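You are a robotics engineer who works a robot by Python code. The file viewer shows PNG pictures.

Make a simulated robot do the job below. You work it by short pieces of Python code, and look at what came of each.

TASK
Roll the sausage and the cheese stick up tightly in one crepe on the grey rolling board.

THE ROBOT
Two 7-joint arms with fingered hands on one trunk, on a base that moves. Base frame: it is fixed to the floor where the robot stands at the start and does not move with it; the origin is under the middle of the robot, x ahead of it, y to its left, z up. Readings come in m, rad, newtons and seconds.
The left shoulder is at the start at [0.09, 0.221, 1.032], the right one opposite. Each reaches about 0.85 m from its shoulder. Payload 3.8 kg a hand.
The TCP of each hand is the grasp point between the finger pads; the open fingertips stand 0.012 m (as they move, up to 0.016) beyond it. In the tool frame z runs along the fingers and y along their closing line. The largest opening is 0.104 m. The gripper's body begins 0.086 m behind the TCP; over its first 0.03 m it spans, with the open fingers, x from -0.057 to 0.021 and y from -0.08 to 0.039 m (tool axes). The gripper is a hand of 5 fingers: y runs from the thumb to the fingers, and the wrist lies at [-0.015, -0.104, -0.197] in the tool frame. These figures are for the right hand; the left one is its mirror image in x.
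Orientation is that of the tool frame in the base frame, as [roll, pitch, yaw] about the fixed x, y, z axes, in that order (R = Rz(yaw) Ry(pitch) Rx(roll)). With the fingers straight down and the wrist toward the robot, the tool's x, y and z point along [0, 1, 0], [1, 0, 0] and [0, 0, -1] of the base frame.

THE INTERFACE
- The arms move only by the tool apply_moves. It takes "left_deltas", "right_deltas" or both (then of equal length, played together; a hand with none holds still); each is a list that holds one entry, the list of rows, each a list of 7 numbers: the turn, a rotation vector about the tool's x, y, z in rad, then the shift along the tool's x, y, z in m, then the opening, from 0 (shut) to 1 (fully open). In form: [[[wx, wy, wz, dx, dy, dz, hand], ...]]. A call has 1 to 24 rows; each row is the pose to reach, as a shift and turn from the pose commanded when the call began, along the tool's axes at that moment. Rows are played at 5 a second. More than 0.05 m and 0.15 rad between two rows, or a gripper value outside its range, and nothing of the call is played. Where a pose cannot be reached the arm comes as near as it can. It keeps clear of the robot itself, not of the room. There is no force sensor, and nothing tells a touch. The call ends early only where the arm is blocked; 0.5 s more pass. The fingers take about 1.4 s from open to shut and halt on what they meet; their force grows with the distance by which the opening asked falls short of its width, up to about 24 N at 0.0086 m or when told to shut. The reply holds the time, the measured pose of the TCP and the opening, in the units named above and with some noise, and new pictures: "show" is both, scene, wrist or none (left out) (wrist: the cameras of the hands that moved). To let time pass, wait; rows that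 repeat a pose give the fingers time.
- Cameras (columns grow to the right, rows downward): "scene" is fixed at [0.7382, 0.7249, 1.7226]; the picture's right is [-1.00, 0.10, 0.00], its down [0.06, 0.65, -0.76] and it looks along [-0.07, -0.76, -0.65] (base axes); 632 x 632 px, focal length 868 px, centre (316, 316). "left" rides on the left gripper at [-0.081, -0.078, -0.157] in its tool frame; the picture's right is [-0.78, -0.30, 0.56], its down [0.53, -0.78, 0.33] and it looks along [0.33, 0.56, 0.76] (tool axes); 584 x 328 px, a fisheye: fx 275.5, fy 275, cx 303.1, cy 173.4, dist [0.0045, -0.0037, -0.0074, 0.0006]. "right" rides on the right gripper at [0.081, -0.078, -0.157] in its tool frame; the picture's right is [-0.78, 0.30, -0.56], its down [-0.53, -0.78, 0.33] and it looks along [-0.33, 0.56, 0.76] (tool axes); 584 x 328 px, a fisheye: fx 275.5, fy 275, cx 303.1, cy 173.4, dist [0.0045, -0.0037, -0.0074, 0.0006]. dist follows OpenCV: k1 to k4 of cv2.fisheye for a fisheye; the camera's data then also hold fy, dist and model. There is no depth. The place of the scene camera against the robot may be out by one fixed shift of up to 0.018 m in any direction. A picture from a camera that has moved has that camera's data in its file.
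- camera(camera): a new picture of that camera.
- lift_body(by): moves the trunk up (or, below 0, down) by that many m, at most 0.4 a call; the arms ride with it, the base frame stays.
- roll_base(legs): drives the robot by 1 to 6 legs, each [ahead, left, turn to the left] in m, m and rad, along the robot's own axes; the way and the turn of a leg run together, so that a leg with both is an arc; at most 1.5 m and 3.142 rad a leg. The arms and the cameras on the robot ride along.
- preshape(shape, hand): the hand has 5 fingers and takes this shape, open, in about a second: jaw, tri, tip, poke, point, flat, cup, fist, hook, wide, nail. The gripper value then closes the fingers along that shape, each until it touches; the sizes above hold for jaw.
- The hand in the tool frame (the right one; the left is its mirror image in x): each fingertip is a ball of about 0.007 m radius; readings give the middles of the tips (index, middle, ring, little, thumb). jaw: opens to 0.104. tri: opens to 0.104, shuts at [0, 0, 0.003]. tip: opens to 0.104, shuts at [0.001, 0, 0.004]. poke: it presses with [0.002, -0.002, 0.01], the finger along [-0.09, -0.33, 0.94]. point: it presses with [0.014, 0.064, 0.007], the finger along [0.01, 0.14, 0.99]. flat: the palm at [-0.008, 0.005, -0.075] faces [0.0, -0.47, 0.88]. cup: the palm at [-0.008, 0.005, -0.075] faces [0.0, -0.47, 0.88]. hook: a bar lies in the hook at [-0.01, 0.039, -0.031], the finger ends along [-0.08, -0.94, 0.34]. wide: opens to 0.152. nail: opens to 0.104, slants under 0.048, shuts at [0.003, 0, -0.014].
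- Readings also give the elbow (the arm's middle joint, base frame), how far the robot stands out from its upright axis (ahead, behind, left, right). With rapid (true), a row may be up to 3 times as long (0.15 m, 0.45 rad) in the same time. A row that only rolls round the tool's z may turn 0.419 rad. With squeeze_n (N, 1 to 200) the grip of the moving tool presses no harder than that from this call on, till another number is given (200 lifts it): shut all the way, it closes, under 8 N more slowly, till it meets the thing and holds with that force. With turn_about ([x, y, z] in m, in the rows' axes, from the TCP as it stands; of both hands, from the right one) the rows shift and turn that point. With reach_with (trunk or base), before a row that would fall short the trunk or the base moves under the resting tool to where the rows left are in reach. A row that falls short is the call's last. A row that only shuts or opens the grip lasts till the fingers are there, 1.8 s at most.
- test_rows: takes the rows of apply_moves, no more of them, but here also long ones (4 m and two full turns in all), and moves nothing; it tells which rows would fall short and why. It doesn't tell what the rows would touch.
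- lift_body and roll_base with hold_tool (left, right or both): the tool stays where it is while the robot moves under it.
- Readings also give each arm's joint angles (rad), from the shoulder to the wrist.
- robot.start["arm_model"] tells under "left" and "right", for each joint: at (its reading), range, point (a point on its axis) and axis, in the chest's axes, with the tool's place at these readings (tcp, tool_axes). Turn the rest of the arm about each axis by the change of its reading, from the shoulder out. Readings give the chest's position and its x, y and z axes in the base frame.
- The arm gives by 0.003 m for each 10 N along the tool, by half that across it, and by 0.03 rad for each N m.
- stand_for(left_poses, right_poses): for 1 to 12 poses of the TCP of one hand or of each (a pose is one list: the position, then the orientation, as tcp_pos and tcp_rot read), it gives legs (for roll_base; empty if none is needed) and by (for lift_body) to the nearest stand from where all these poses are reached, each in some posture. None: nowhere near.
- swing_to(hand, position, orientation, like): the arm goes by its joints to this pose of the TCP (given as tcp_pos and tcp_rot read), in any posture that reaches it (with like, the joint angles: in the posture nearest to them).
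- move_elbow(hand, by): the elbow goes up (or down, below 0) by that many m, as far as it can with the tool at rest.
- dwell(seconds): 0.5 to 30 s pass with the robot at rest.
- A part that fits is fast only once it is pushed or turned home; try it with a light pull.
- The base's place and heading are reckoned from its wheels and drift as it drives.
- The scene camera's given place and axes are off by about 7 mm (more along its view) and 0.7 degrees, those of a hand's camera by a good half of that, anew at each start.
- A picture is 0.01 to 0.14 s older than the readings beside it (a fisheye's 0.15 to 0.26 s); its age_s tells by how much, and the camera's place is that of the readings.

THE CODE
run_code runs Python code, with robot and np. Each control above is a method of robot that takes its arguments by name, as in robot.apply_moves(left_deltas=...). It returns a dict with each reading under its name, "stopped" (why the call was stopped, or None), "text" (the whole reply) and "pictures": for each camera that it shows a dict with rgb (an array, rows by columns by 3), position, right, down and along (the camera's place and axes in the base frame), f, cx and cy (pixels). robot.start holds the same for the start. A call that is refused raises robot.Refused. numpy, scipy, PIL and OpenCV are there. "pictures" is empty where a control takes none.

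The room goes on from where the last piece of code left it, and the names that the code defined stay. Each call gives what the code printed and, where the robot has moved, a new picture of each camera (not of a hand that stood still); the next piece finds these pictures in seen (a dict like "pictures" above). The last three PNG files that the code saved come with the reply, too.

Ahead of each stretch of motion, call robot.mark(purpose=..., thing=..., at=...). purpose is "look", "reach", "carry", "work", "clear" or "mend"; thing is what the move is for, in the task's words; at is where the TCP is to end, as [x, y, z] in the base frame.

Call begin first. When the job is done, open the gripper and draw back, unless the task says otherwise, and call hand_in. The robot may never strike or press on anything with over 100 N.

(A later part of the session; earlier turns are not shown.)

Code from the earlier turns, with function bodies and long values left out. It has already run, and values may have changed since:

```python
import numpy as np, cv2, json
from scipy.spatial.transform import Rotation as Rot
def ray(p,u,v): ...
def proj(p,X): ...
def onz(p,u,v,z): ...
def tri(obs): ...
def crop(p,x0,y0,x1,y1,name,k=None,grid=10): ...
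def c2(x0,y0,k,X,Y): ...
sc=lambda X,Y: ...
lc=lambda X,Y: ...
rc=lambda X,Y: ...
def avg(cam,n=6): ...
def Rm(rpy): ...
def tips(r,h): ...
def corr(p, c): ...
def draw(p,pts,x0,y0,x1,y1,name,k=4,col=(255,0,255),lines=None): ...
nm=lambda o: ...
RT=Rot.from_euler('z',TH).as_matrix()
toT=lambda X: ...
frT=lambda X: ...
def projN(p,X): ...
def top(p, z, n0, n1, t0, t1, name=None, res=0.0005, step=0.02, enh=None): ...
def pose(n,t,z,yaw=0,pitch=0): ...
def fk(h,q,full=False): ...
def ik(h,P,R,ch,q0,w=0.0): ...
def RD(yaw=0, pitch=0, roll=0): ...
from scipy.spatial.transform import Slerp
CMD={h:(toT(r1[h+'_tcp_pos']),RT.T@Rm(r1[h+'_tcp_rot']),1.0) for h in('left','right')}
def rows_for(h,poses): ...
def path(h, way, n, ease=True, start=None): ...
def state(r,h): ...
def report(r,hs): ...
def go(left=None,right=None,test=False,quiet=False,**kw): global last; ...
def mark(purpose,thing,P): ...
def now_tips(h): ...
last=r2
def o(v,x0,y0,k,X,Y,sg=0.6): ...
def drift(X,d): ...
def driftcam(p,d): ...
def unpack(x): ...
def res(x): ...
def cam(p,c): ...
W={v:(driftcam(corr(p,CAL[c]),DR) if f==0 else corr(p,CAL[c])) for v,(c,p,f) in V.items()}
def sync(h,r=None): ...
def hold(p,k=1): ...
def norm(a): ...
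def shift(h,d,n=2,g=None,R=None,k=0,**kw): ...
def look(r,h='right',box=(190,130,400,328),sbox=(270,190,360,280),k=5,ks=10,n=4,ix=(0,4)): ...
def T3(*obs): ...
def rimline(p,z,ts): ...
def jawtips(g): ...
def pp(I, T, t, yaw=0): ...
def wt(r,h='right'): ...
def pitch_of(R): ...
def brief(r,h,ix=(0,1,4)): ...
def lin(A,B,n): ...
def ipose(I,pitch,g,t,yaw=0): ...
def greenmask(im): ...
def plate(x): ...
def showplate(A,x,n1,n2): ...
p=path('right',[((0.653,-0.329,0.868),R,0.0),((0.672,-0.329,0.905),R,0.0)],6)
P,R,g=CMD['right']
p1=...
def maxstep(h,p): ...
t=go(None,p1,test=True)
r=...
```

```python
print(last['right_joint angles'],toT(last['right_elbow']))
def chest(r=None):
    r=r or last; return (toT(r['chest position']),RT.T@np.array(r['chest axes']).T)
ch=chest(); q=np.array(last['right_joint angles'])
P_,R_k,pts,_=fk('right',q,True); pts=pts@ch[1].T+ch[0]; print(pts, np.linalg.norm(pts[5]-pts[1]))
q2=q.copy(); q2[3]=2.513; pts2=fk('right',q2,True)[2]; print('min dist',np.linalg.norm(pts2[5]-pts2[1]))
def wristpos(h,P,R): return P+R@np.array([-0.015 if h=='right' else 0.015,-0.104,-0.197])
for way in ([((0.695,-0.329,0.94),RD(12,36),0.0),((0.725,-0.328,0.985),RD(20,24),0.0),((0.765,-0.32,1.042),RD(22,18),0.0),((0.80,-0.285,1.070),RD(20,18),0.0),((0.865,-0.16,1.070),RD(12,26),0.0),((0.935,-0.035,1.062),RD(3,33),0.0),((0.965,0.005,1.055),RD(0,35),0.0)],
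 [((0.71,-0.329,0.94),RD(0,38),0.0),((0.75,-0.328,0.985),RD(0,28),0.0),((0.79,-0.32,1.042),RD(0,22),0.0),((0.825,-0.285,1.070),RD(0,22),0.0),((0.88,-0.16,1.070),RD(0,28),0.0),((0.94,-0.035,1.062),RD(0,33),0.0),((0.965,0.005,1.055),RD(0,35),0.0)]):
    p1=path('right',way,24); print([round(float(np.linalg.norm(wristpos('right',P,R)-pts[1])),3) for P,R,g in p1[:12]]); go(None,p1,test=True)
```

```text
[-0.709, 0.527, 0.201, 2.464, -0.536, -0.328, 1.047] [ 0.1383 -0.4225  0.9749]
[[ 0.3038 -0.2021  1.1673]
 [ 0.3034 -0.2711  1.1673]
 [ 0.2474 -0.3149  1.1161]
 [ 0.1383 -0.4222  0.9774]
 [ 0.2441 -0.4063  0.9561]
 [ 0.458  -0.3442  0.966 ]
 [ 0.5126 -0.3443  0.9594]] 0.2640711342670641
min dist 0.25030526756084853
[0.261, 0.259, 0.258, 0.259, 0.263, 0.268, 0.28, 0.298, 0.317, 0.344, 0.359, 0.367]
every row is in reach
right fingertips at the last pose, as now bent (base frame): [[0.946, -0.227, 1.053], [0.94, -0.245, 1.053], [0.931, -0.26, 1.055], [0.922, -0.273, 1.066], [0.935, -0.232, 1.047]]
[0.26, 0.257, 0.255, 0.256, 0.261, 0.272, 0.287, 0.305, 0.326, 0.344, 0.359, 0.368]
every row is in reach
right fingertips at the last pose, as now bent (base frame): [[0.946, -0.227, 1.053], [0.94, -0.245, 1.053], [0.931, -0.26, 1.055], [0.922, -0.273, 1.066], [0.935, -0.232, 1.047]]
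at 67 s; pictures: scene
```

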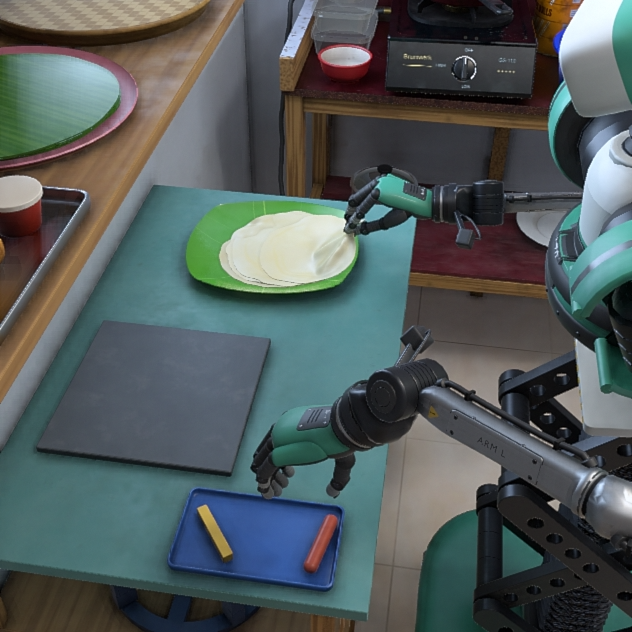

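```python
mark('carry','crepe',(0.965,0.005,1.055))
r=go(None,p1)
A25={c:avg(c,2) for c in('scene','right','left')}
crop(A25['scene'],20,120,380,480,'a.png',3)
crop(A25['right'],120,60,420,328,'b.png',3)
```

```text
right TCP [0.9669 0.0064 1.0551] err mm [1.9 1.4 0.1] rot err [ 0.     0.    -0.002] gap 0.0 q [1.246, 0.024, -0.963, 1.276, -0.101, -1.182, 0.998] elbow [ 0.57 -0.26  1.05]
   tips [[0.0066, 0.0044, 0.006], [-0.0125, 0.0026, 0.0046], [-0.0279, -0.0005, 0.0006], [-0.0423, 0.0018, -0.0115], [0.0002, -0.0072, 0.0044]]
t 72.0 stopped None chest [0.2441, -0.1127, 1.1705]
real s 33.2
a.png origin 20 120 k 3
b.png origin 120 60 k 3
at 75 s; pictures: scene, right, a.png, b.png
```

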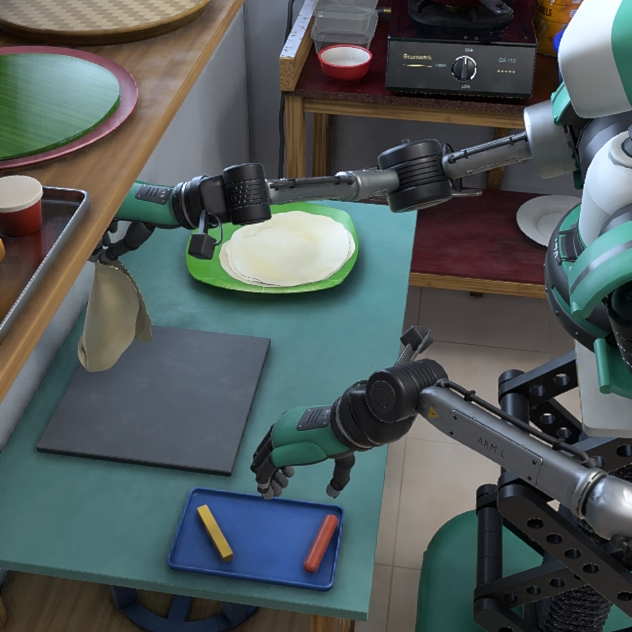

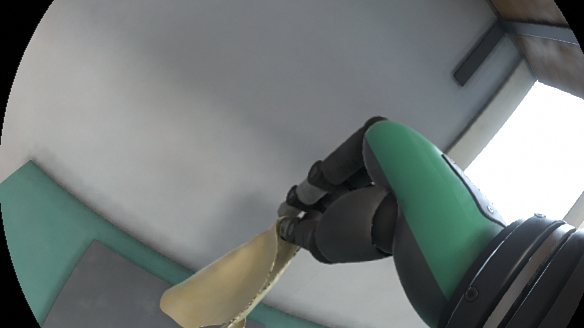

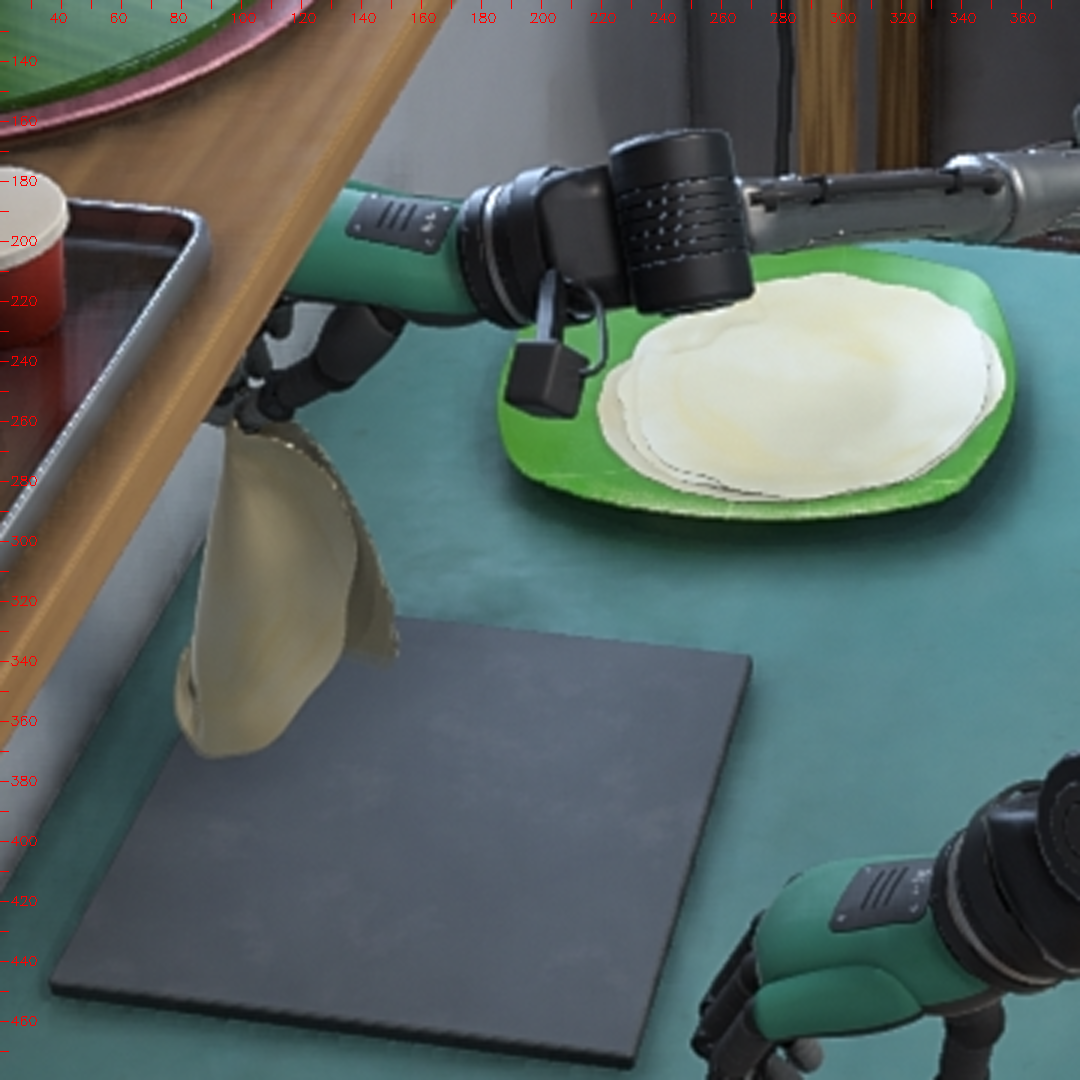

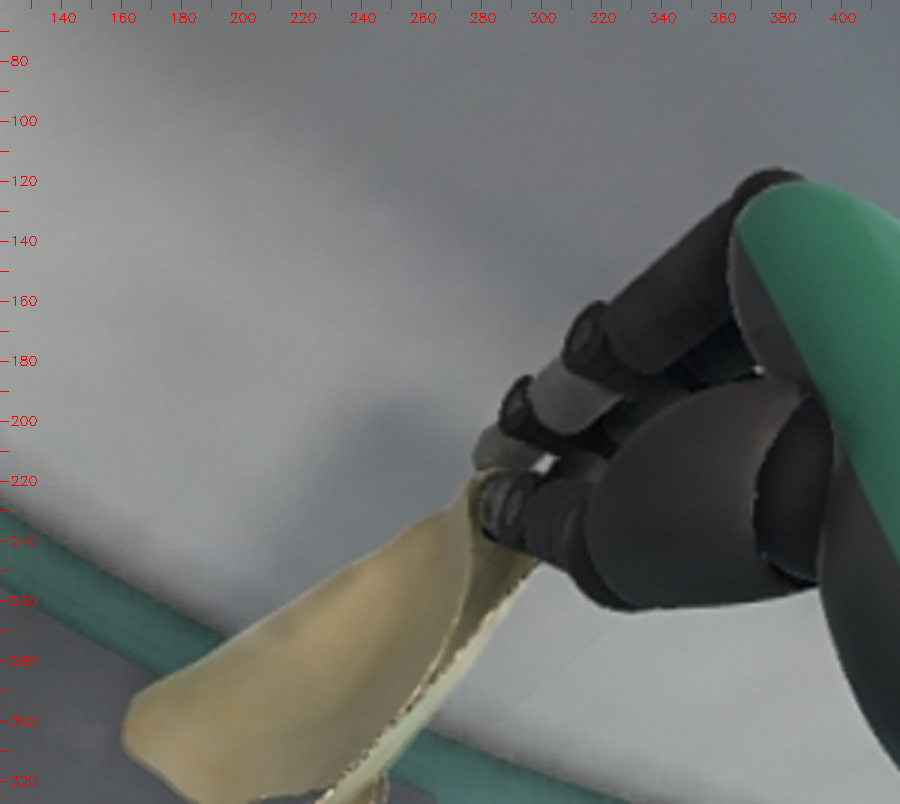

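```python
A25={c:avg(c,4) for c in('scene','right','left')}
def gam(im,g=0.7,k=1.0): return np.clip(255*k*(im/255.)**g,0,255).astype(np.uint8)
crop(gam(A25['scene']['rgb']),60,240,175,385,'a.png',7)
crop(gam(A25['right']['rgb']),140,195,320,328,'b.png',7)
crop(gam(A25['left']['rgb']),100,0,520,200,'c.png',3)
print(robot.camera(camera='scene')['text'])
```

```text
a.png origin 60 240 k 7
b.png origin 140 195 k 7
c.png origin 100 0 k 3
taken
at 76 s; pictures: a.png, b.png, c.png
```

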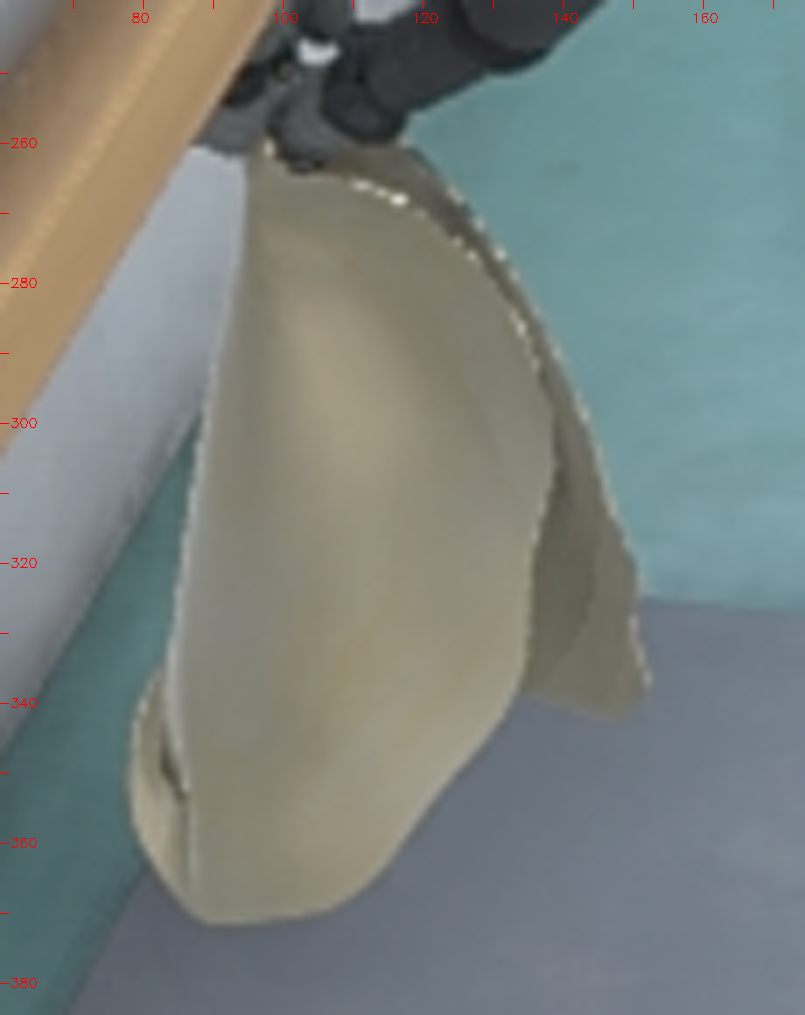

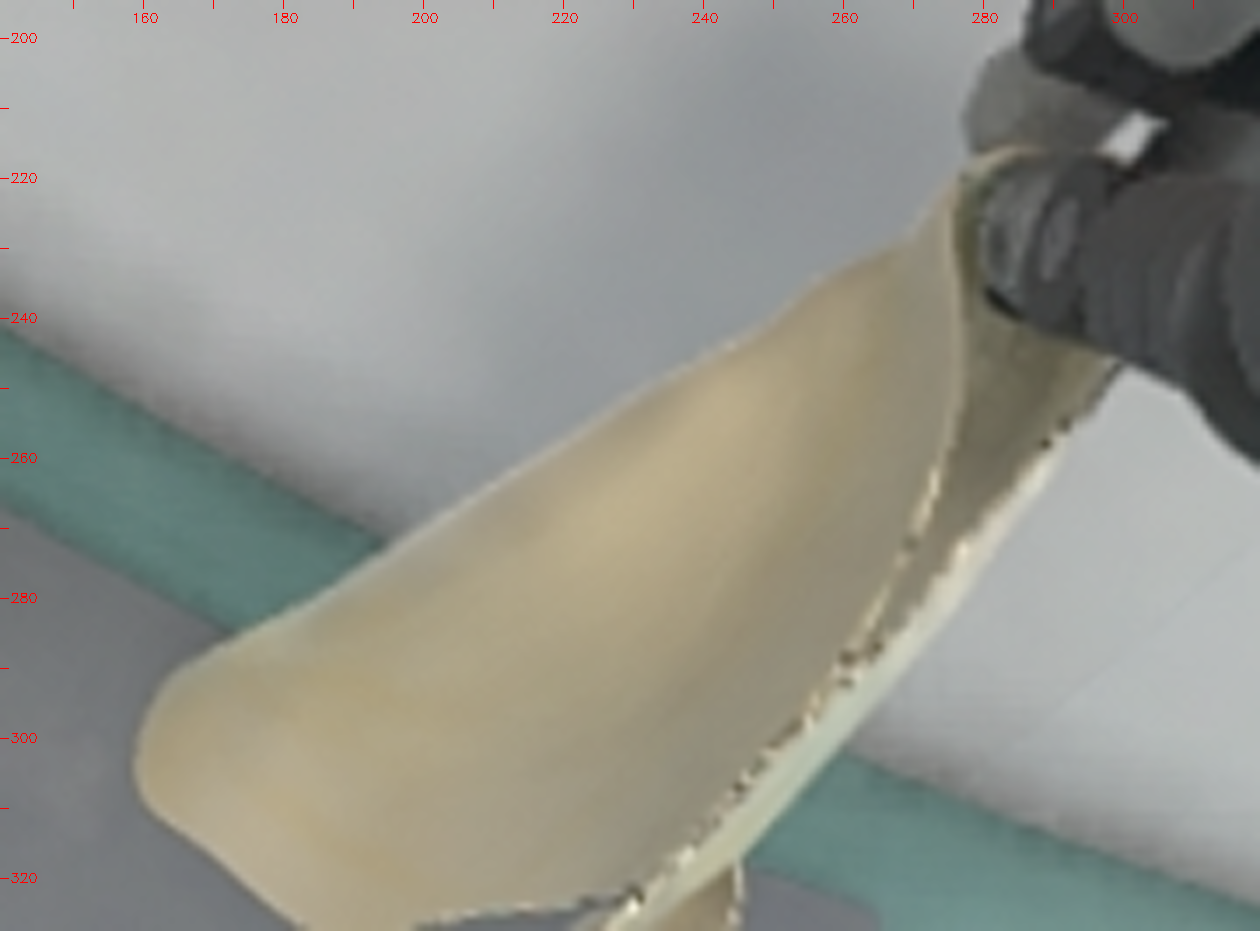

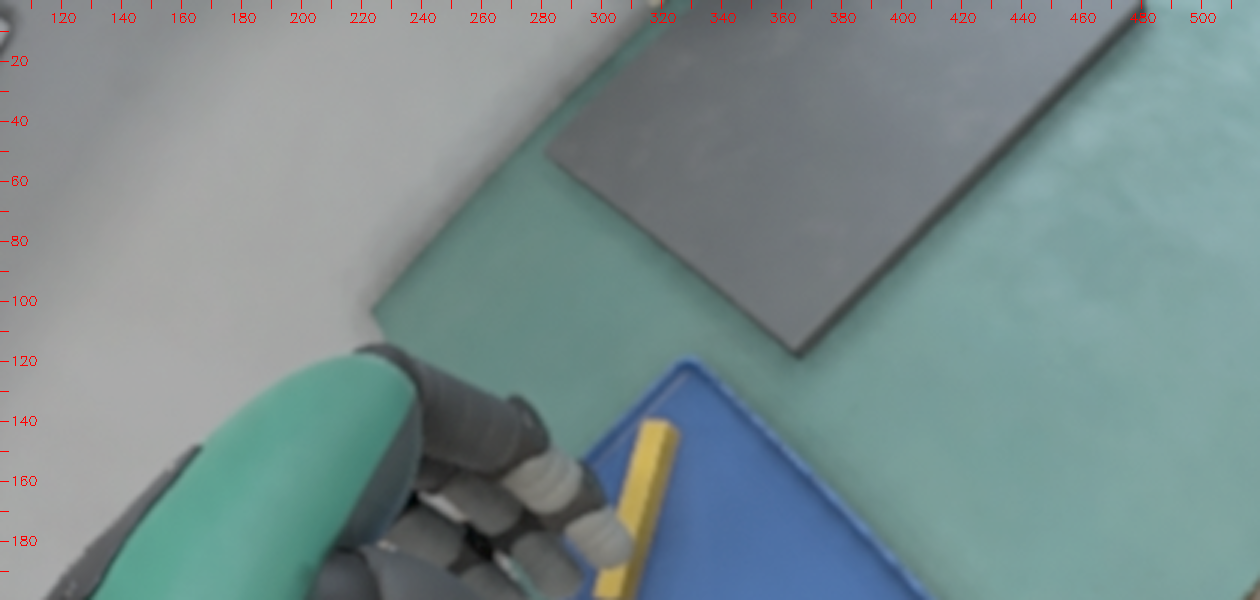

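```python
W['S']=cam(A25['scene'],'scene'); W['Rn']=cam(A25['right'],'right')
def match(pa,ca,ptsA,pb,cb,polyB):
    # for each picked point in view a: best-matching place on a polyline in view b
    B=np.array([c2(*cb,*q) for q in polyB]); B=np.vstack([np.linspace(B[i],B[i+1],25) for i in range(len(B)-1)])
    for q in ptsA:
        uv=c2(*ca,*q); best=[]
        for b in B:
            X,e=tri([(pa,*uv),(pb,*b)]); best.append((np.linalg.norm(e[1])+np.linalg.norm(e[0]),toT(X),b))
        e,X,b=min(best,key=lambda z:z[0]); print(q,'->',X,'err %.1f'%e,np.round(b))
print('left wing edge')
match(W['S'],(60,240,7),[(300,168),(400,200),(470,255),(520,325),(553,420),(535,550),(525,690),(450,785),(360,895),(220,922)],W['Rn'],(140,195,7),[(965,185),(952,230),(963,350),(935,480),(910,545),(850,660),(740,790),(635,895),(420,922),(300,930),(210,850),(150,805),(135,750),(175,675)])
print('right wing edge')
match(W['S'],(60,240,7),[(410,148),(470,215),(545,330),(605,470),(635,570),(650,680)],W['Rn'],(140,195,7),[(1120,365),(1060,430),(965,545),(880,650),(740,800),(635,905),(600,930)])
print('left spine outline (silhouettes differ)')
match(W['S'],(60,240,7),[(243,250),(205,400),(175,600),(190,800),(195,905)],W['Rn'],(140,195,7),[(905,240),(760,325),(560,440),(380,550),(230,640),(175,675),(135,750)])
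```

```text
left wing edge
(300, 168) -> [0.9584 0.0179 1.0485] err 0.1 [276. 227.]
(400, 200) -> [0.9429 0.0115 1.0384] err 0.2 [274. 257.]
(470, 255) -> [0.9316 0.0101 1.0259] err 0.2 [265. 281.]
(520, 325) -> [0.9233 0.0114 1.0112] err 0.2 [250. 302.]
(553, 420) -> [0.9195 0.0118 0.989 ] err 0.3 [232. 320.]
(535, 550) -> [0.9243 0.0193 0.9623] err 0.1 [207. 325.]
(525, 690) -> [0.9267 0.0311 0.9369] err 2.0 [182. 327.]
(450, 785) -> [0.9483 0.0238 0.9014] err 0.0 [181. 326.]
(360, 895) -> [0.9683 0.0311 0.875 ] err 0.0 [170. 316.]
(220, 922) -> [0.9917 0.046  0.8779] err 0.1 [164. 292.]
right wing edge
(410, 148) -> [0.9428 0.0036 1.0446] err 0.2 [290. 257.]
(470, 215) -> [0.9309 0.0086 1.0342] err 0.2 [274. 276.]
(545, 330) -> [0.9174 0.0139 1.0126] err 0.4 [247. 307.]
(605, 470) -> [0.9118 0.015  0.9832] err 7.1 [225. 327.]
(635, 570) -> [0.9174 0.0084 0.959 ] err 23.2 [225. 327.]
(650, 680) -> [ 0.9267 -0.0002  0.9294] err 36.3 [225. 327.]
left spine outline (silhouettes differ)
(243, 250) -> [0.9732 0.0169 1.0266] err 0.4 [259. 234.]
(205, 400) -> [0.9854 0.02   0.9914] err 0.4 [234. 249.]
(175, 600) -> [0.9974 0.0258 0.9449] err 0.5 [207. 265.]
(190, 800) -> [0.9969 0.0376 0.9025] err 0.1 [180. 282.]
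(195, 905) -> [0.9977 0.0433 0.879 ] err 0.2 [168. 289.]
at 76 s; pictures: none, as the robot has not moved
```

```python
def RH(a,b):
    a=np.radians(a);b=np.radians(b); z=np.array([np.cos(a)*np.cos(b),-np.sin(a)*np.cos(b),-np.sin(b)]); y=np.array([np.sin(a),np.cos(a),0]); return np.array([np.cross(y,z),y,z]).T
def spheres(h,P,R,g):
    o_=0.052*g
    L_=[((0.006,0.007+o_,0.004),0.008),((-0.028,0.008+o_,0),0.008),((0.006,0.02+o_*.8,-0.015),0.009),((-0.03,0.02+o_*.8,-0.018),0.009),((0.006,0.032+o_*.55,-0.04),0.011),((-0.02,0.034+o_*.55,-0.04),0.011),((-0.043,0.025+o_*.55,-0.05),0.011),
     ((0.006,0.03+o_*.25,-0.062),0.012),((-0.03,0.03+o_*.25,-0.062),0.012),((0.002,0.02,-0.092),0.02),((-0.036,0.02,-0.092),0.02),((0.0,-0.008,-0.112),0.024),((-0.032,-0.008,-0.112),0.024),((-0.015,-0.04,-0.13),0.036),((-0.015,-0.066,-0.148),0.042),((-0.015,-0.104,-0.197),0.055),
     ((0,-0.008-o_,0.003),0.008),((0,-0.02-o_*.85,-0.014),0.01),((0,-0.035-o_*.5,-0.045),0.014),((0,-0.036-o_*.25,-0.075),0.019),((0.081,-0.082,-0.165),0.028),((0.045,-0.085,-0.17),0.015)]
    C=np.array([c for c,_ in L_]); rad=np.array([q for _,q in L_])
    if h=='left': C=C*[-1,1,1]
    return P+C@R.T,rad
def clear(pl,pr):
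    A,ra=spheres('left',*pl);B,rb=spheres('right',*pr); D=np.linalg.norm(A[:,None]-B[None],axis=2)-ra[:,None]-rb[None]; i=np.unravel_index(D.argmin(),D.shape); return round(float(D.min()),3),int(i[0]),int(i[1])
def lowest(h,p): C,ra=spheres(h,*p); i=np.argmin(C[:,2]-ra); return round(float(C[i,2]-ra[i]),3),int(i)
for a,b in[(35,0),(35,10),(45,0),(45,10)]:
    print(a,b,[clear((np.array(P),RH(a,b),0.25),CMD['right']) for P in[(0.90,0.085,0.94),(0.925,0.025,0.94),(0.94,0.022,0.94)]],lowest('left',(np.array([0.94,0.022,0.94]),RH(a,b),0.25)))
sl=Slerp([0,1],Rot.from_matrix(np.array([CMD['left'][1],RH(38,5)])))
pl=path('left',[((0.72,0.215,0.955),sl(0.35).as_matrix(),0.4),((0.815,0.15,0.95),sl(0.78).as_matrix(),0.4),((0.885,0.085,0.94),RH(38,5),0.4)],18)
pl=[(P,R,0.4 if i<12 else 0.35 if i<13 else 0.3 if i<14 else 0.26) for i,(P,R,g) in enumerate(pl)]
print(maxstep('left',pl),[clear(q,CMD['right'])[0] for q in pl],[lowest('left',q)[0] for q in pl])
t=go(pl,None,test=True)
```

```text
35 0 [(0.095, 20, 20), (0.068, 20, 15), (0.065, 20, 15)] (0.87, 15)
35 10 [(0.064, 20, 20), (0.038, 20, 15), (0.036, 20, 15)] (0.895, 6)
45 0 [(0.1, 20, 20), (0.077, 20, 20), (0.072, 20, 20)] (0.87, 15)
45 10 [(0.068, 20, 20), (0.048, 20, 20), (0.044, 20, 20)] (0.895, 6)
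(np.float64(0.02258412870303801), 0.13639323334453116) [0.178, 0.177, 0.176, 0.174, 0.173, 0.172, 0.171, 0.169, 0.165, 0.157, 0.148, 0.138, 0.128, 0.117, 0.106, 0.098, 0.093, 0.09] [0.94, 0.94, 0.94, 0.939, 0.939, 0.939, 0.939, 0.937, 0.934, 0.931, 0.927, 0.924, 0.92, 0.914, 0.906, 0.9, 0.893, 0.887]
every row is in reach
left fingertips at the last pose, as now bent (base frame): [[0.902, -0.121, 0.945], [0.901, -0.12, 0.928], [0.898, -0.116, 0.913], [0.892, -0.104, 0.898], [0.857, -0.154, 0.939]]
at 76 s; pictures: scene
```

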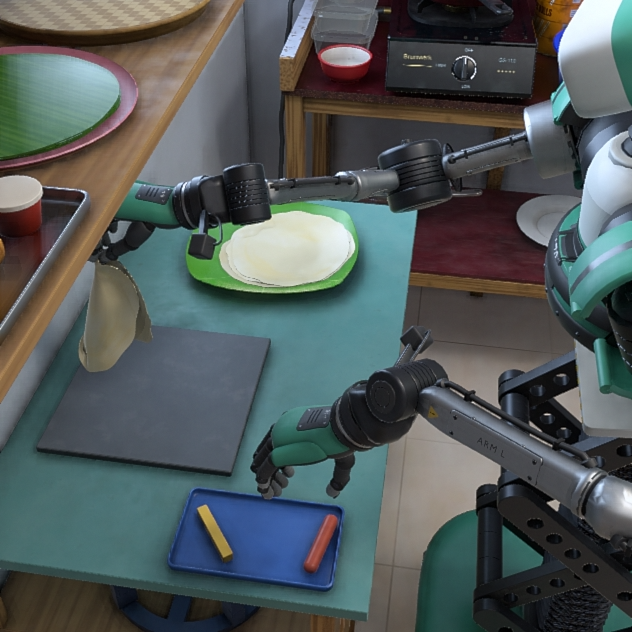

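```python
mark('reach','crepe',(0.935,0.025,0.94))
r=go(hold(pl,1),None)
A26={c:avg(c,4) for c in('scene','right','left')}
crop(gam(A26['scene']['rgb']),60,240,260,440,'a.png',5)
crop(gam(A26['right']['rgb']),100,195,320,328,'b.png',5)
draw(cam(A26['left'],'left'),tips(r,'left'),220,0,584,328,'c.png',3)
```

```text
left TCP [0.8832 0.0833 0.9391] err mm [-1.8 -1.7 -0.9] rot err [ 0.004  0.002 -0.007] gap 0.0264 q [0.552, 0.73, -0.859, 1.838, -0.681, -0.791, 3.014] elbow [0.42 0.35 0.96]
   tips [[-0.0062, 0.0204, 0.0043], [0.0116, 0.021, 0.0037], [0.0274, 0.0214, -0.0002], [0.0432, 0.0238, -0.0115], [-0.0002, -0.021, 0.0031]]
t 80.6 stopped None chest [0.2442, -0.1125, 1.1703]
real s 9.2
a.png origin 60 240 k 5
b.png origin 100 195 k 5
c.png origin 220 0 k 3
at 82 s; pictures: scene, left, a.png, b.png, c.png
```

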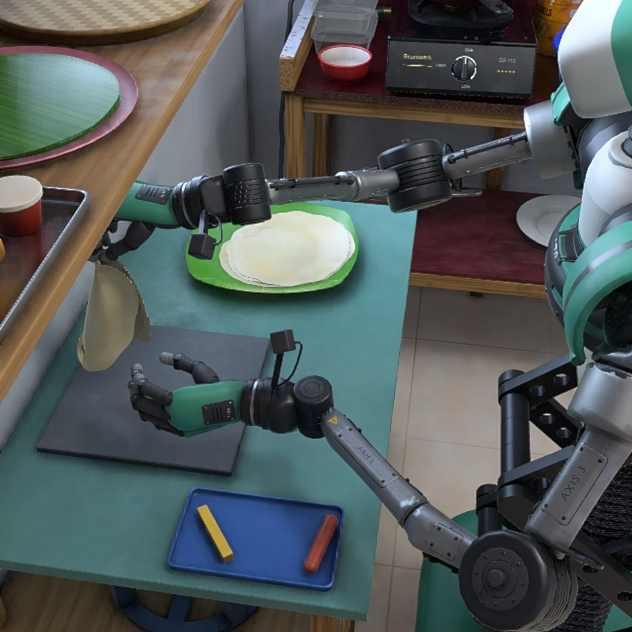

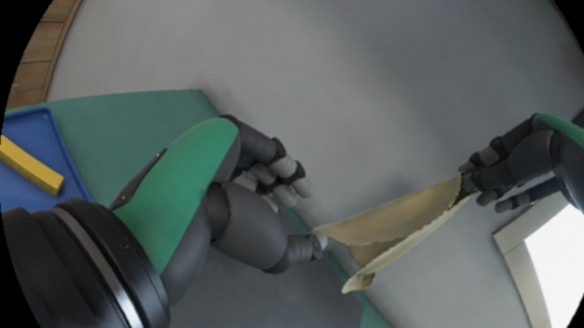

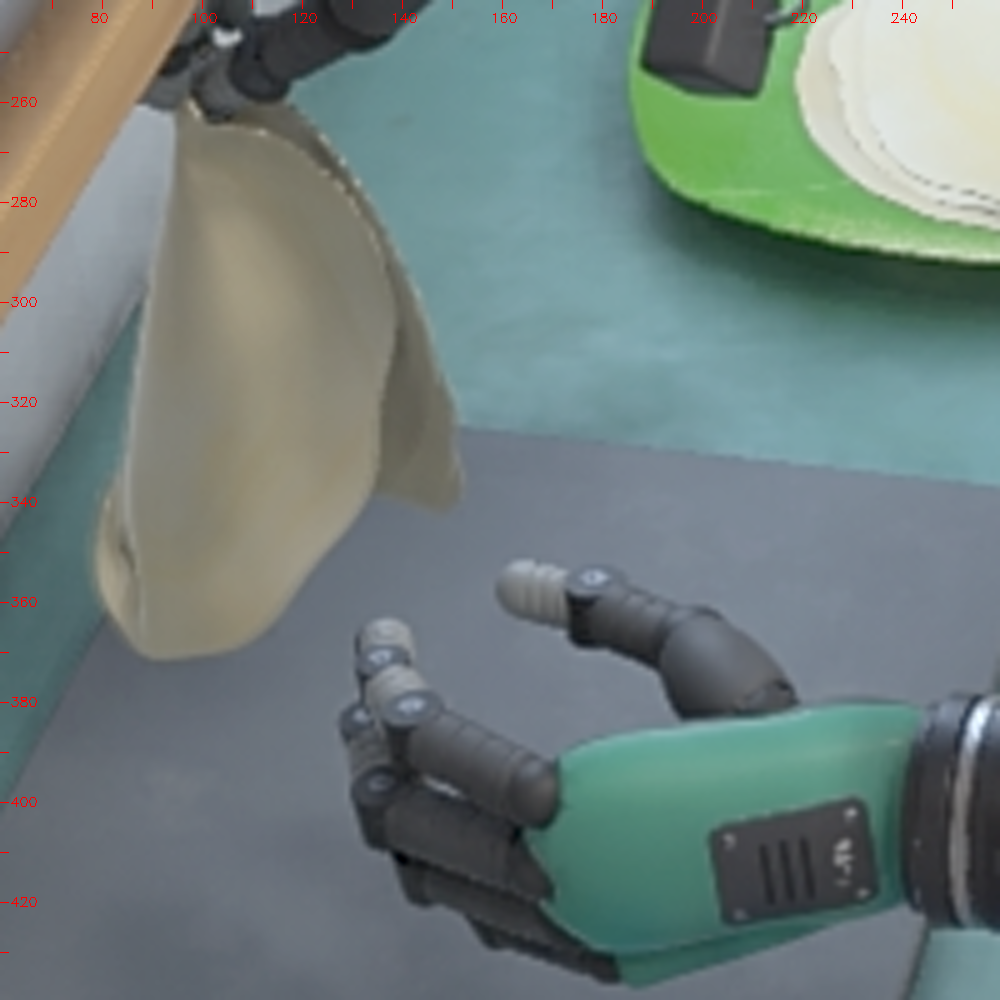

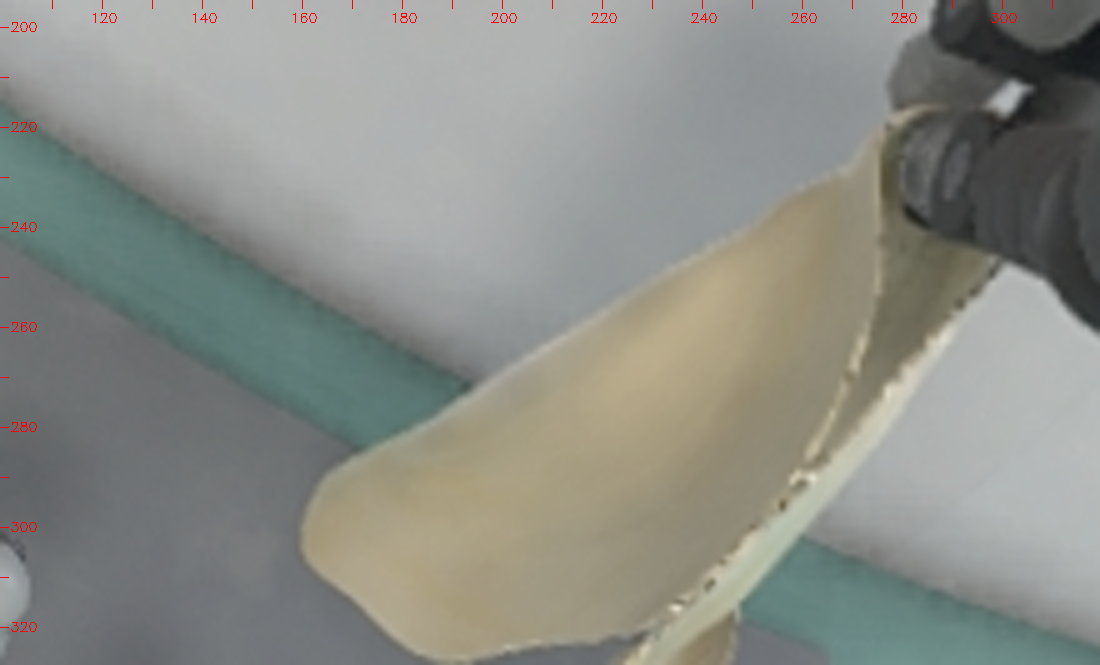

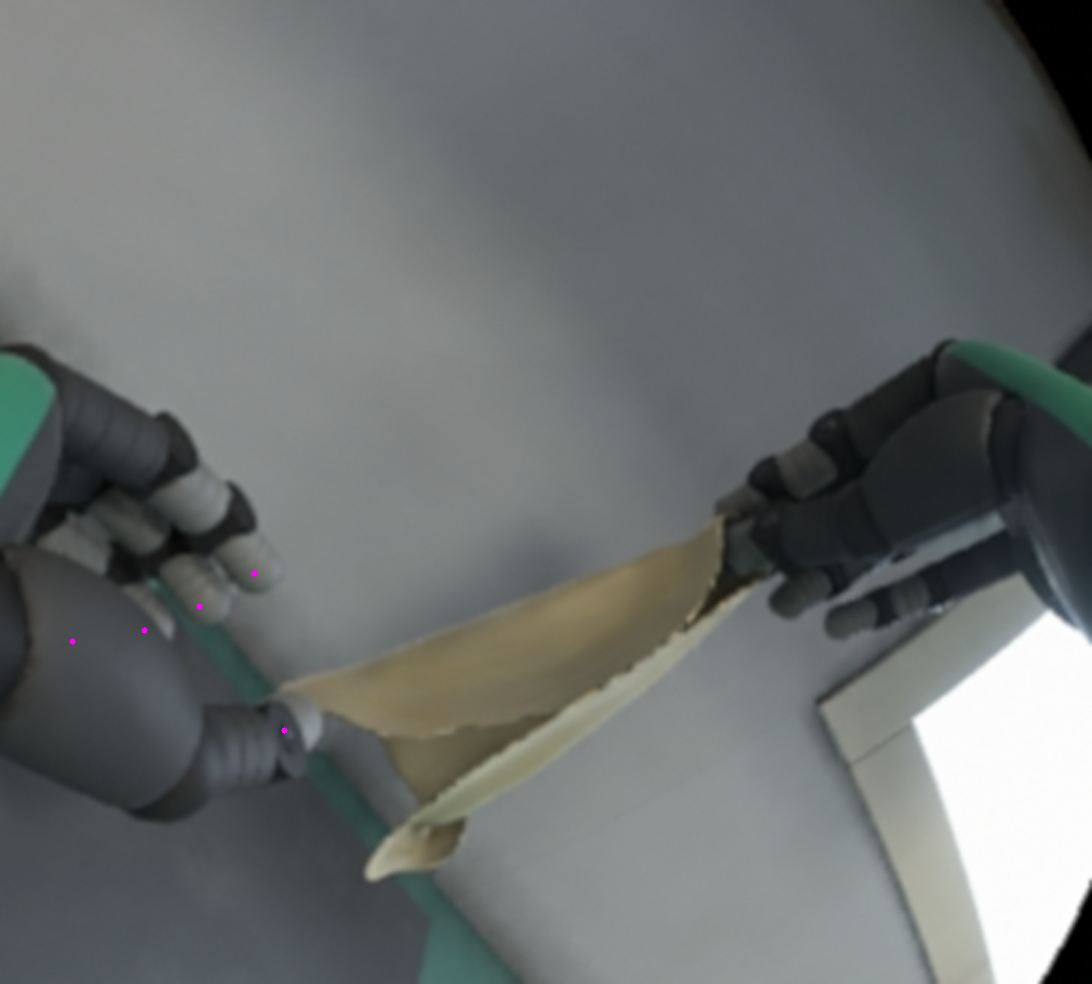

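```python
W['S']=cam(A26['scene'],'scene'); W['Rn']=cam(A26['right'],'right'); W['Ln']=cam(A26['left'],'left')
crop(gam(A26['left']['rgb']),300,160,480,305,'a.png',7)
LE=[(722,525),(718,580),(690,625),(620,672),(548,714),(490,726),(430,736),(385,735),(340,712),(285,688)]
print('left edge  scene+left')
match(W['S'],(60,240,5),[(340,160),(378,220),(396,290),(392,345),(381,410),(379,470),(365,505),(330,550),(290,605),(250,648),(160,659)],W['Ln'],(220,0,3),LE)
print('left edge  right+left')
match(W['Rn'],(100,195,5),[(850,380),(790,490),(720,575),(650,628),(560,645),(450,660),(400,645),(310,560)],W['Ln'],(220,0,3),LE)
print('right edge scene+left')
match(W['S'],(60,240,5),[(385,235),(420,315),(452,400),(460,460),(465,495),(445,512),(385,495)],W['Ln'],(220,0,3),[(690,630),(610,680),(545,717),(480,762),(420,810),(380,848),(368,875),(375,880)])
```

```text
a.png origin 300 160 k 7
left edge  scene+left
(340, 160) -> [0.9269 0.0166 1.0377] err 1.4 [459. 193.]
(378, 220) -> [0.9199 0.014  1.0177] err 0.0 [443. 212.]
(396, 290) -> [0.9176 0.0149 0.9952] err 0.0 [419. 228.]
(392, 345) -> [0.9215 0.0143 0.9752] err 0.3 [399. 238.]
(381, 410) -> [0.9252 0.0196 0.9564] err 0.2 [378. 242.]
(379, 470) -> [0.9256 0.0266 0.9406] err 0.2 [358. 245.]
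(365, 505) -> [0.9296 0.0305 0.9307] err 0.1 [348. 244.]
(330, 550) -> [0.9381 0.0389 0.9207] err 0.2 [336. 238.]
(290, 605) -> [0.9476 0.0494 0.9081] err 0.1 [321. 232.]
(250, 648) -> [0.9595 0.0538 0.8963] err 2.5 [314. 229.]
(160, 659) -> [0.9908 0.0462 0.8792] err 1.4 [314. 229.]
left edge  right+left
(850, 380) -> [0.9361 0.0107 1.0321] err 0.0 [455. 198.]
(790, 490) -> [0.9197 0.0152 1.0265] err 0.0 [451. 205.]
(720, 575) -> [0.9011 0.025  1.0298] err 0.0 [453. 202.]
(650, 628) -> [0.8862 0.0355 1.0372] err 0.0 [459. 192.]
(560, 645) -> [0.9278 0.0159 0.9617] err 0.0 [385. 241.]
(450, 660) -> [0.9316 0.0251 0.9369] err 0.1 [357. 245.]
(400, 645) -> [0.9365 0.0311 0.9258] err 0.3 [345. 243.]
(310, 560) -> [0.9594 0.0469 0.9011] err 0.3 [321. 232.]
right edge scene+left
(385, 235) -> [0.919  0.0133 1.0122] err 0.3 [437. 217.]
(420, 315) -> [0.9108 0.0177 0.9897] err 0.3 [412. 232.]
(452, 400) -> [0.9048 0.0192 0.9622] err 0.1 [382. 252.]
(460, 460) -> [0.9074 0.0137 0.936 ] err 0.2 [360. 269.]
(465, 495) -> [0.9103 0.007  0.9167] err 0.0 [347. 281.]
(445, 512) -> [ 0.9229 -0.0071  0.8968] err 0.9 [342. 291.]
(385, 495) -> [ 0.941  -0.0092  0.8982] err 0.1 [347. 281.]
at 82 s; pictures: a.png
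```

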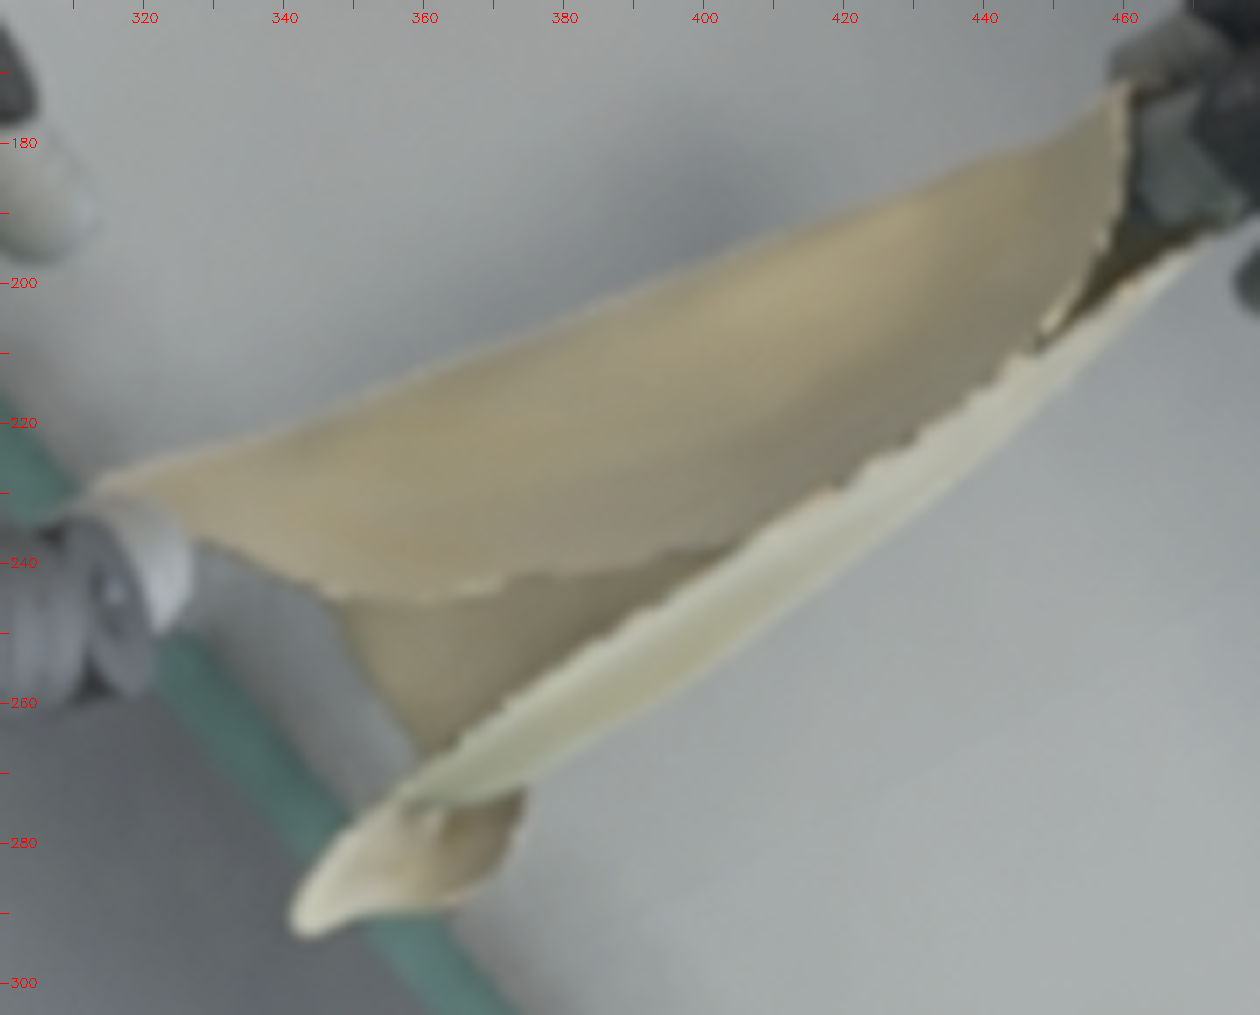

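```python
sync('left'); P,R,g=CMD['left']; R=RH(38,5)
mark('reach','crepe',(0.941,0.0365,0.934))
pl=path('left',[((0.908,0.054,0.936),R,g),((0.926,0.038,0.934),R,g),((0.942,0.0365,0.934),R,g)],7)
t=go(pl,None,test=True)
if 'every row is in reach' in t['text']:
    r=go(hold(pl,1),None)
    A27={c:avg(c,2) for c in('scene','right','left')}
    crop(gam(A27['scene']['rgb']),60,240,220,420,'a.png',5)
    crop(gam(A27['right']['rgb']),100,195,320,328,'b.png',5)
    draw(cam(A27['left'],'left'),tips(r,'left'),230,110,480,300,'c.png',5)
```

```text
every row is in reach
left fingertips at the last pose, as now bent (base frame): [[0.942, -0.186, 0.94], [0.941, -0.184, 0.923], [0.938, -0.18, 0.908], [0.931, -0.168, 0.893], [0.908, -0.21, 0.934]]
left TCP [0.943  0.0375 0.9347] err mm [1.  1.  0.7] rot err [-0.003  0.001  0.002] gap 0.0263 q [0.527, 0.316, -0.611, 1.55, -0.752, -0.604, 2.735] elbow [0.44 0.24 0.91]
   tips [[-0.0062, 0.0204, 0.0043], [0.0116, 0.021, 0.0037], [0.0274, 0.0214, -0.0002], [0.0432, 0.0238, -0.0115], [-0.0002, -0.021, 0.0031]]
t 84.3 stopped None chest [0.2442, -0.1127, 1.1705]
real s 5.2
a.png origin 60 240 k 5
b.png origin 100 195 k 5
c.png origin 230 110 k 5
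at 85 s; pictures: scene, left, a.png, b.png, c.png
```

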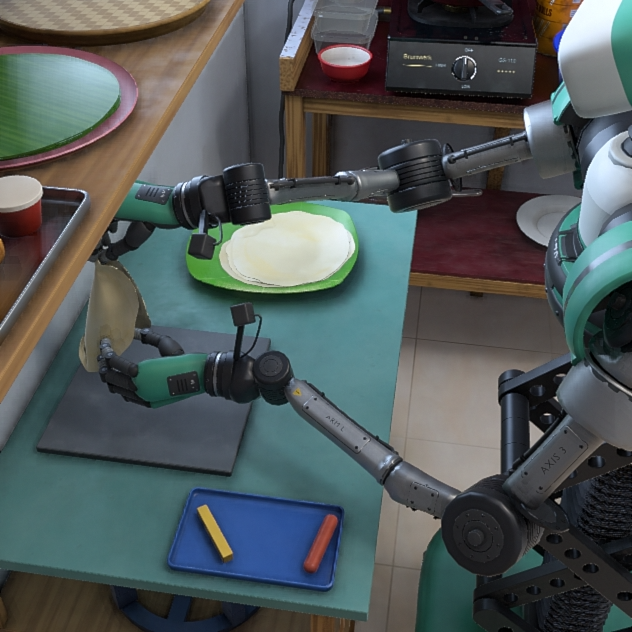

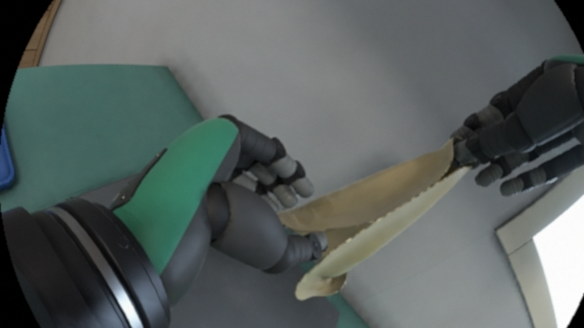

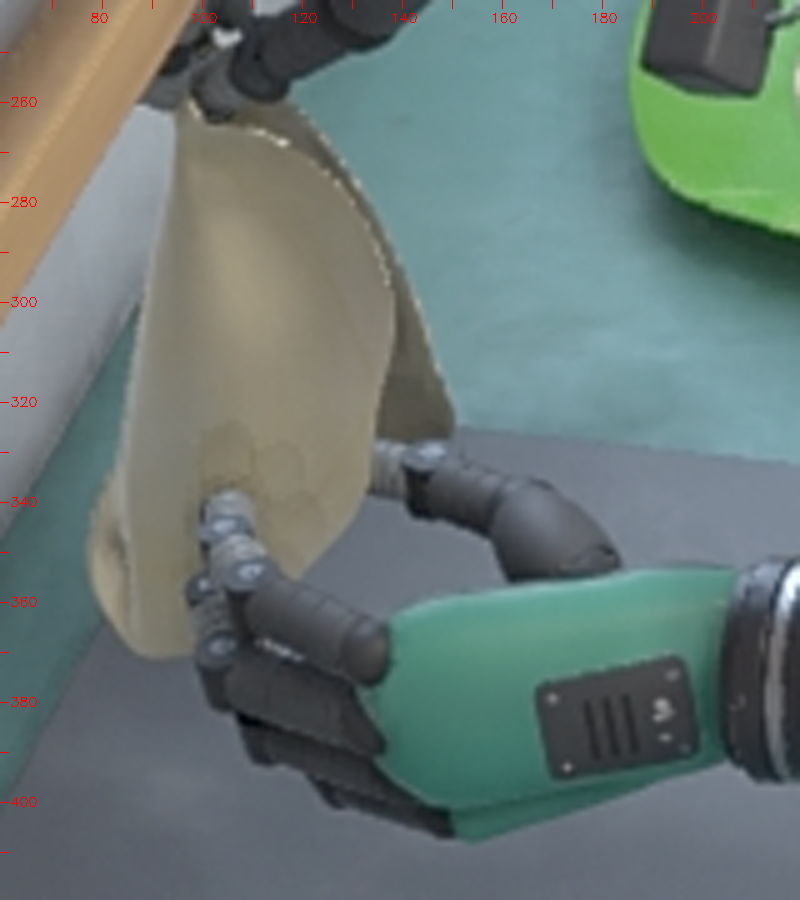

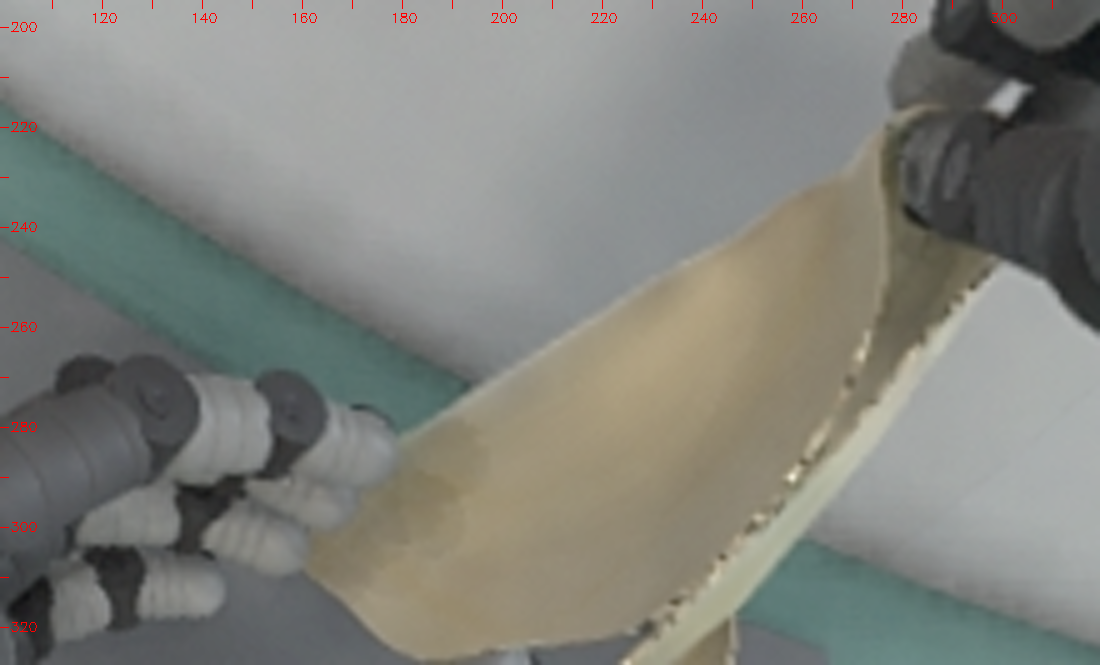

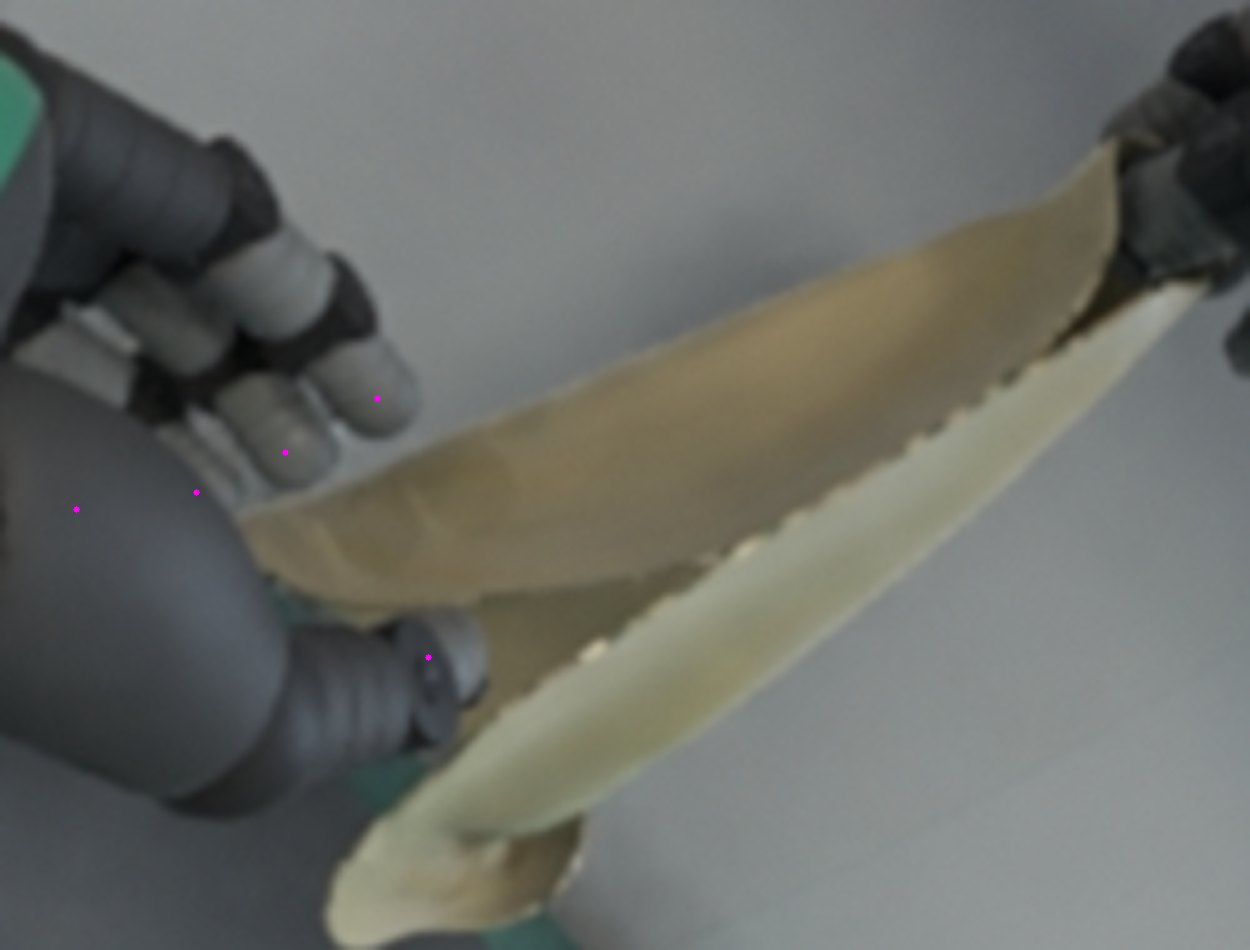

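```python
P,R,g=CMD['left']
pl=[(P+[0,0,dz],R,g_) for dz,g_ in[(0,0.2),(0.0005,0.15),(0.001,0.1),(0.0015,0.05),(0.002,0),(0.002,0),(0.002,0)]]
r=go(pl,None,squeeze_n=6)
A28={c:avg(c,2) for c in('scene','right','left')}
crop(gam(A28['scene']['rgb']),60,240,220,420,'a.png',5)
crop(gam(A28['right']['rgb']),100,195,320,328,'b.png',5)
crop(gam(A28['left']['rgb']),230,110,480,300,'c.png',5)
```

```text
left TCP [0.9419 0.0379 0.9369] err mm [-0.1  1.4  0.9] rot err [-0.004 -0.002  0.003] gap 0.0137 q [0.49, 0.264, -0.539, 1.557, -0.744, -0.569, 2.648] elbow [0.43 0.23 0.91]
   tips [[-0.0064, 0.0103, 0.0029], [0.0108, 0.0134, 0.0036], [0.0269, 0.0103, 0.0009], [0.0431, 0.0105, -0.0117], [-0.0013, -0.0064, -0.0002]]
t 88.2 stopped None chest [0.2444, -0.1128, 1.17]
real s 9.4
a.png origin 60 240 k 5
b.png origin 100 195 k 5
c.png origin 230 110 k 5
at 89 s; pictures: scene, left, a.png, b.png, c.png
```

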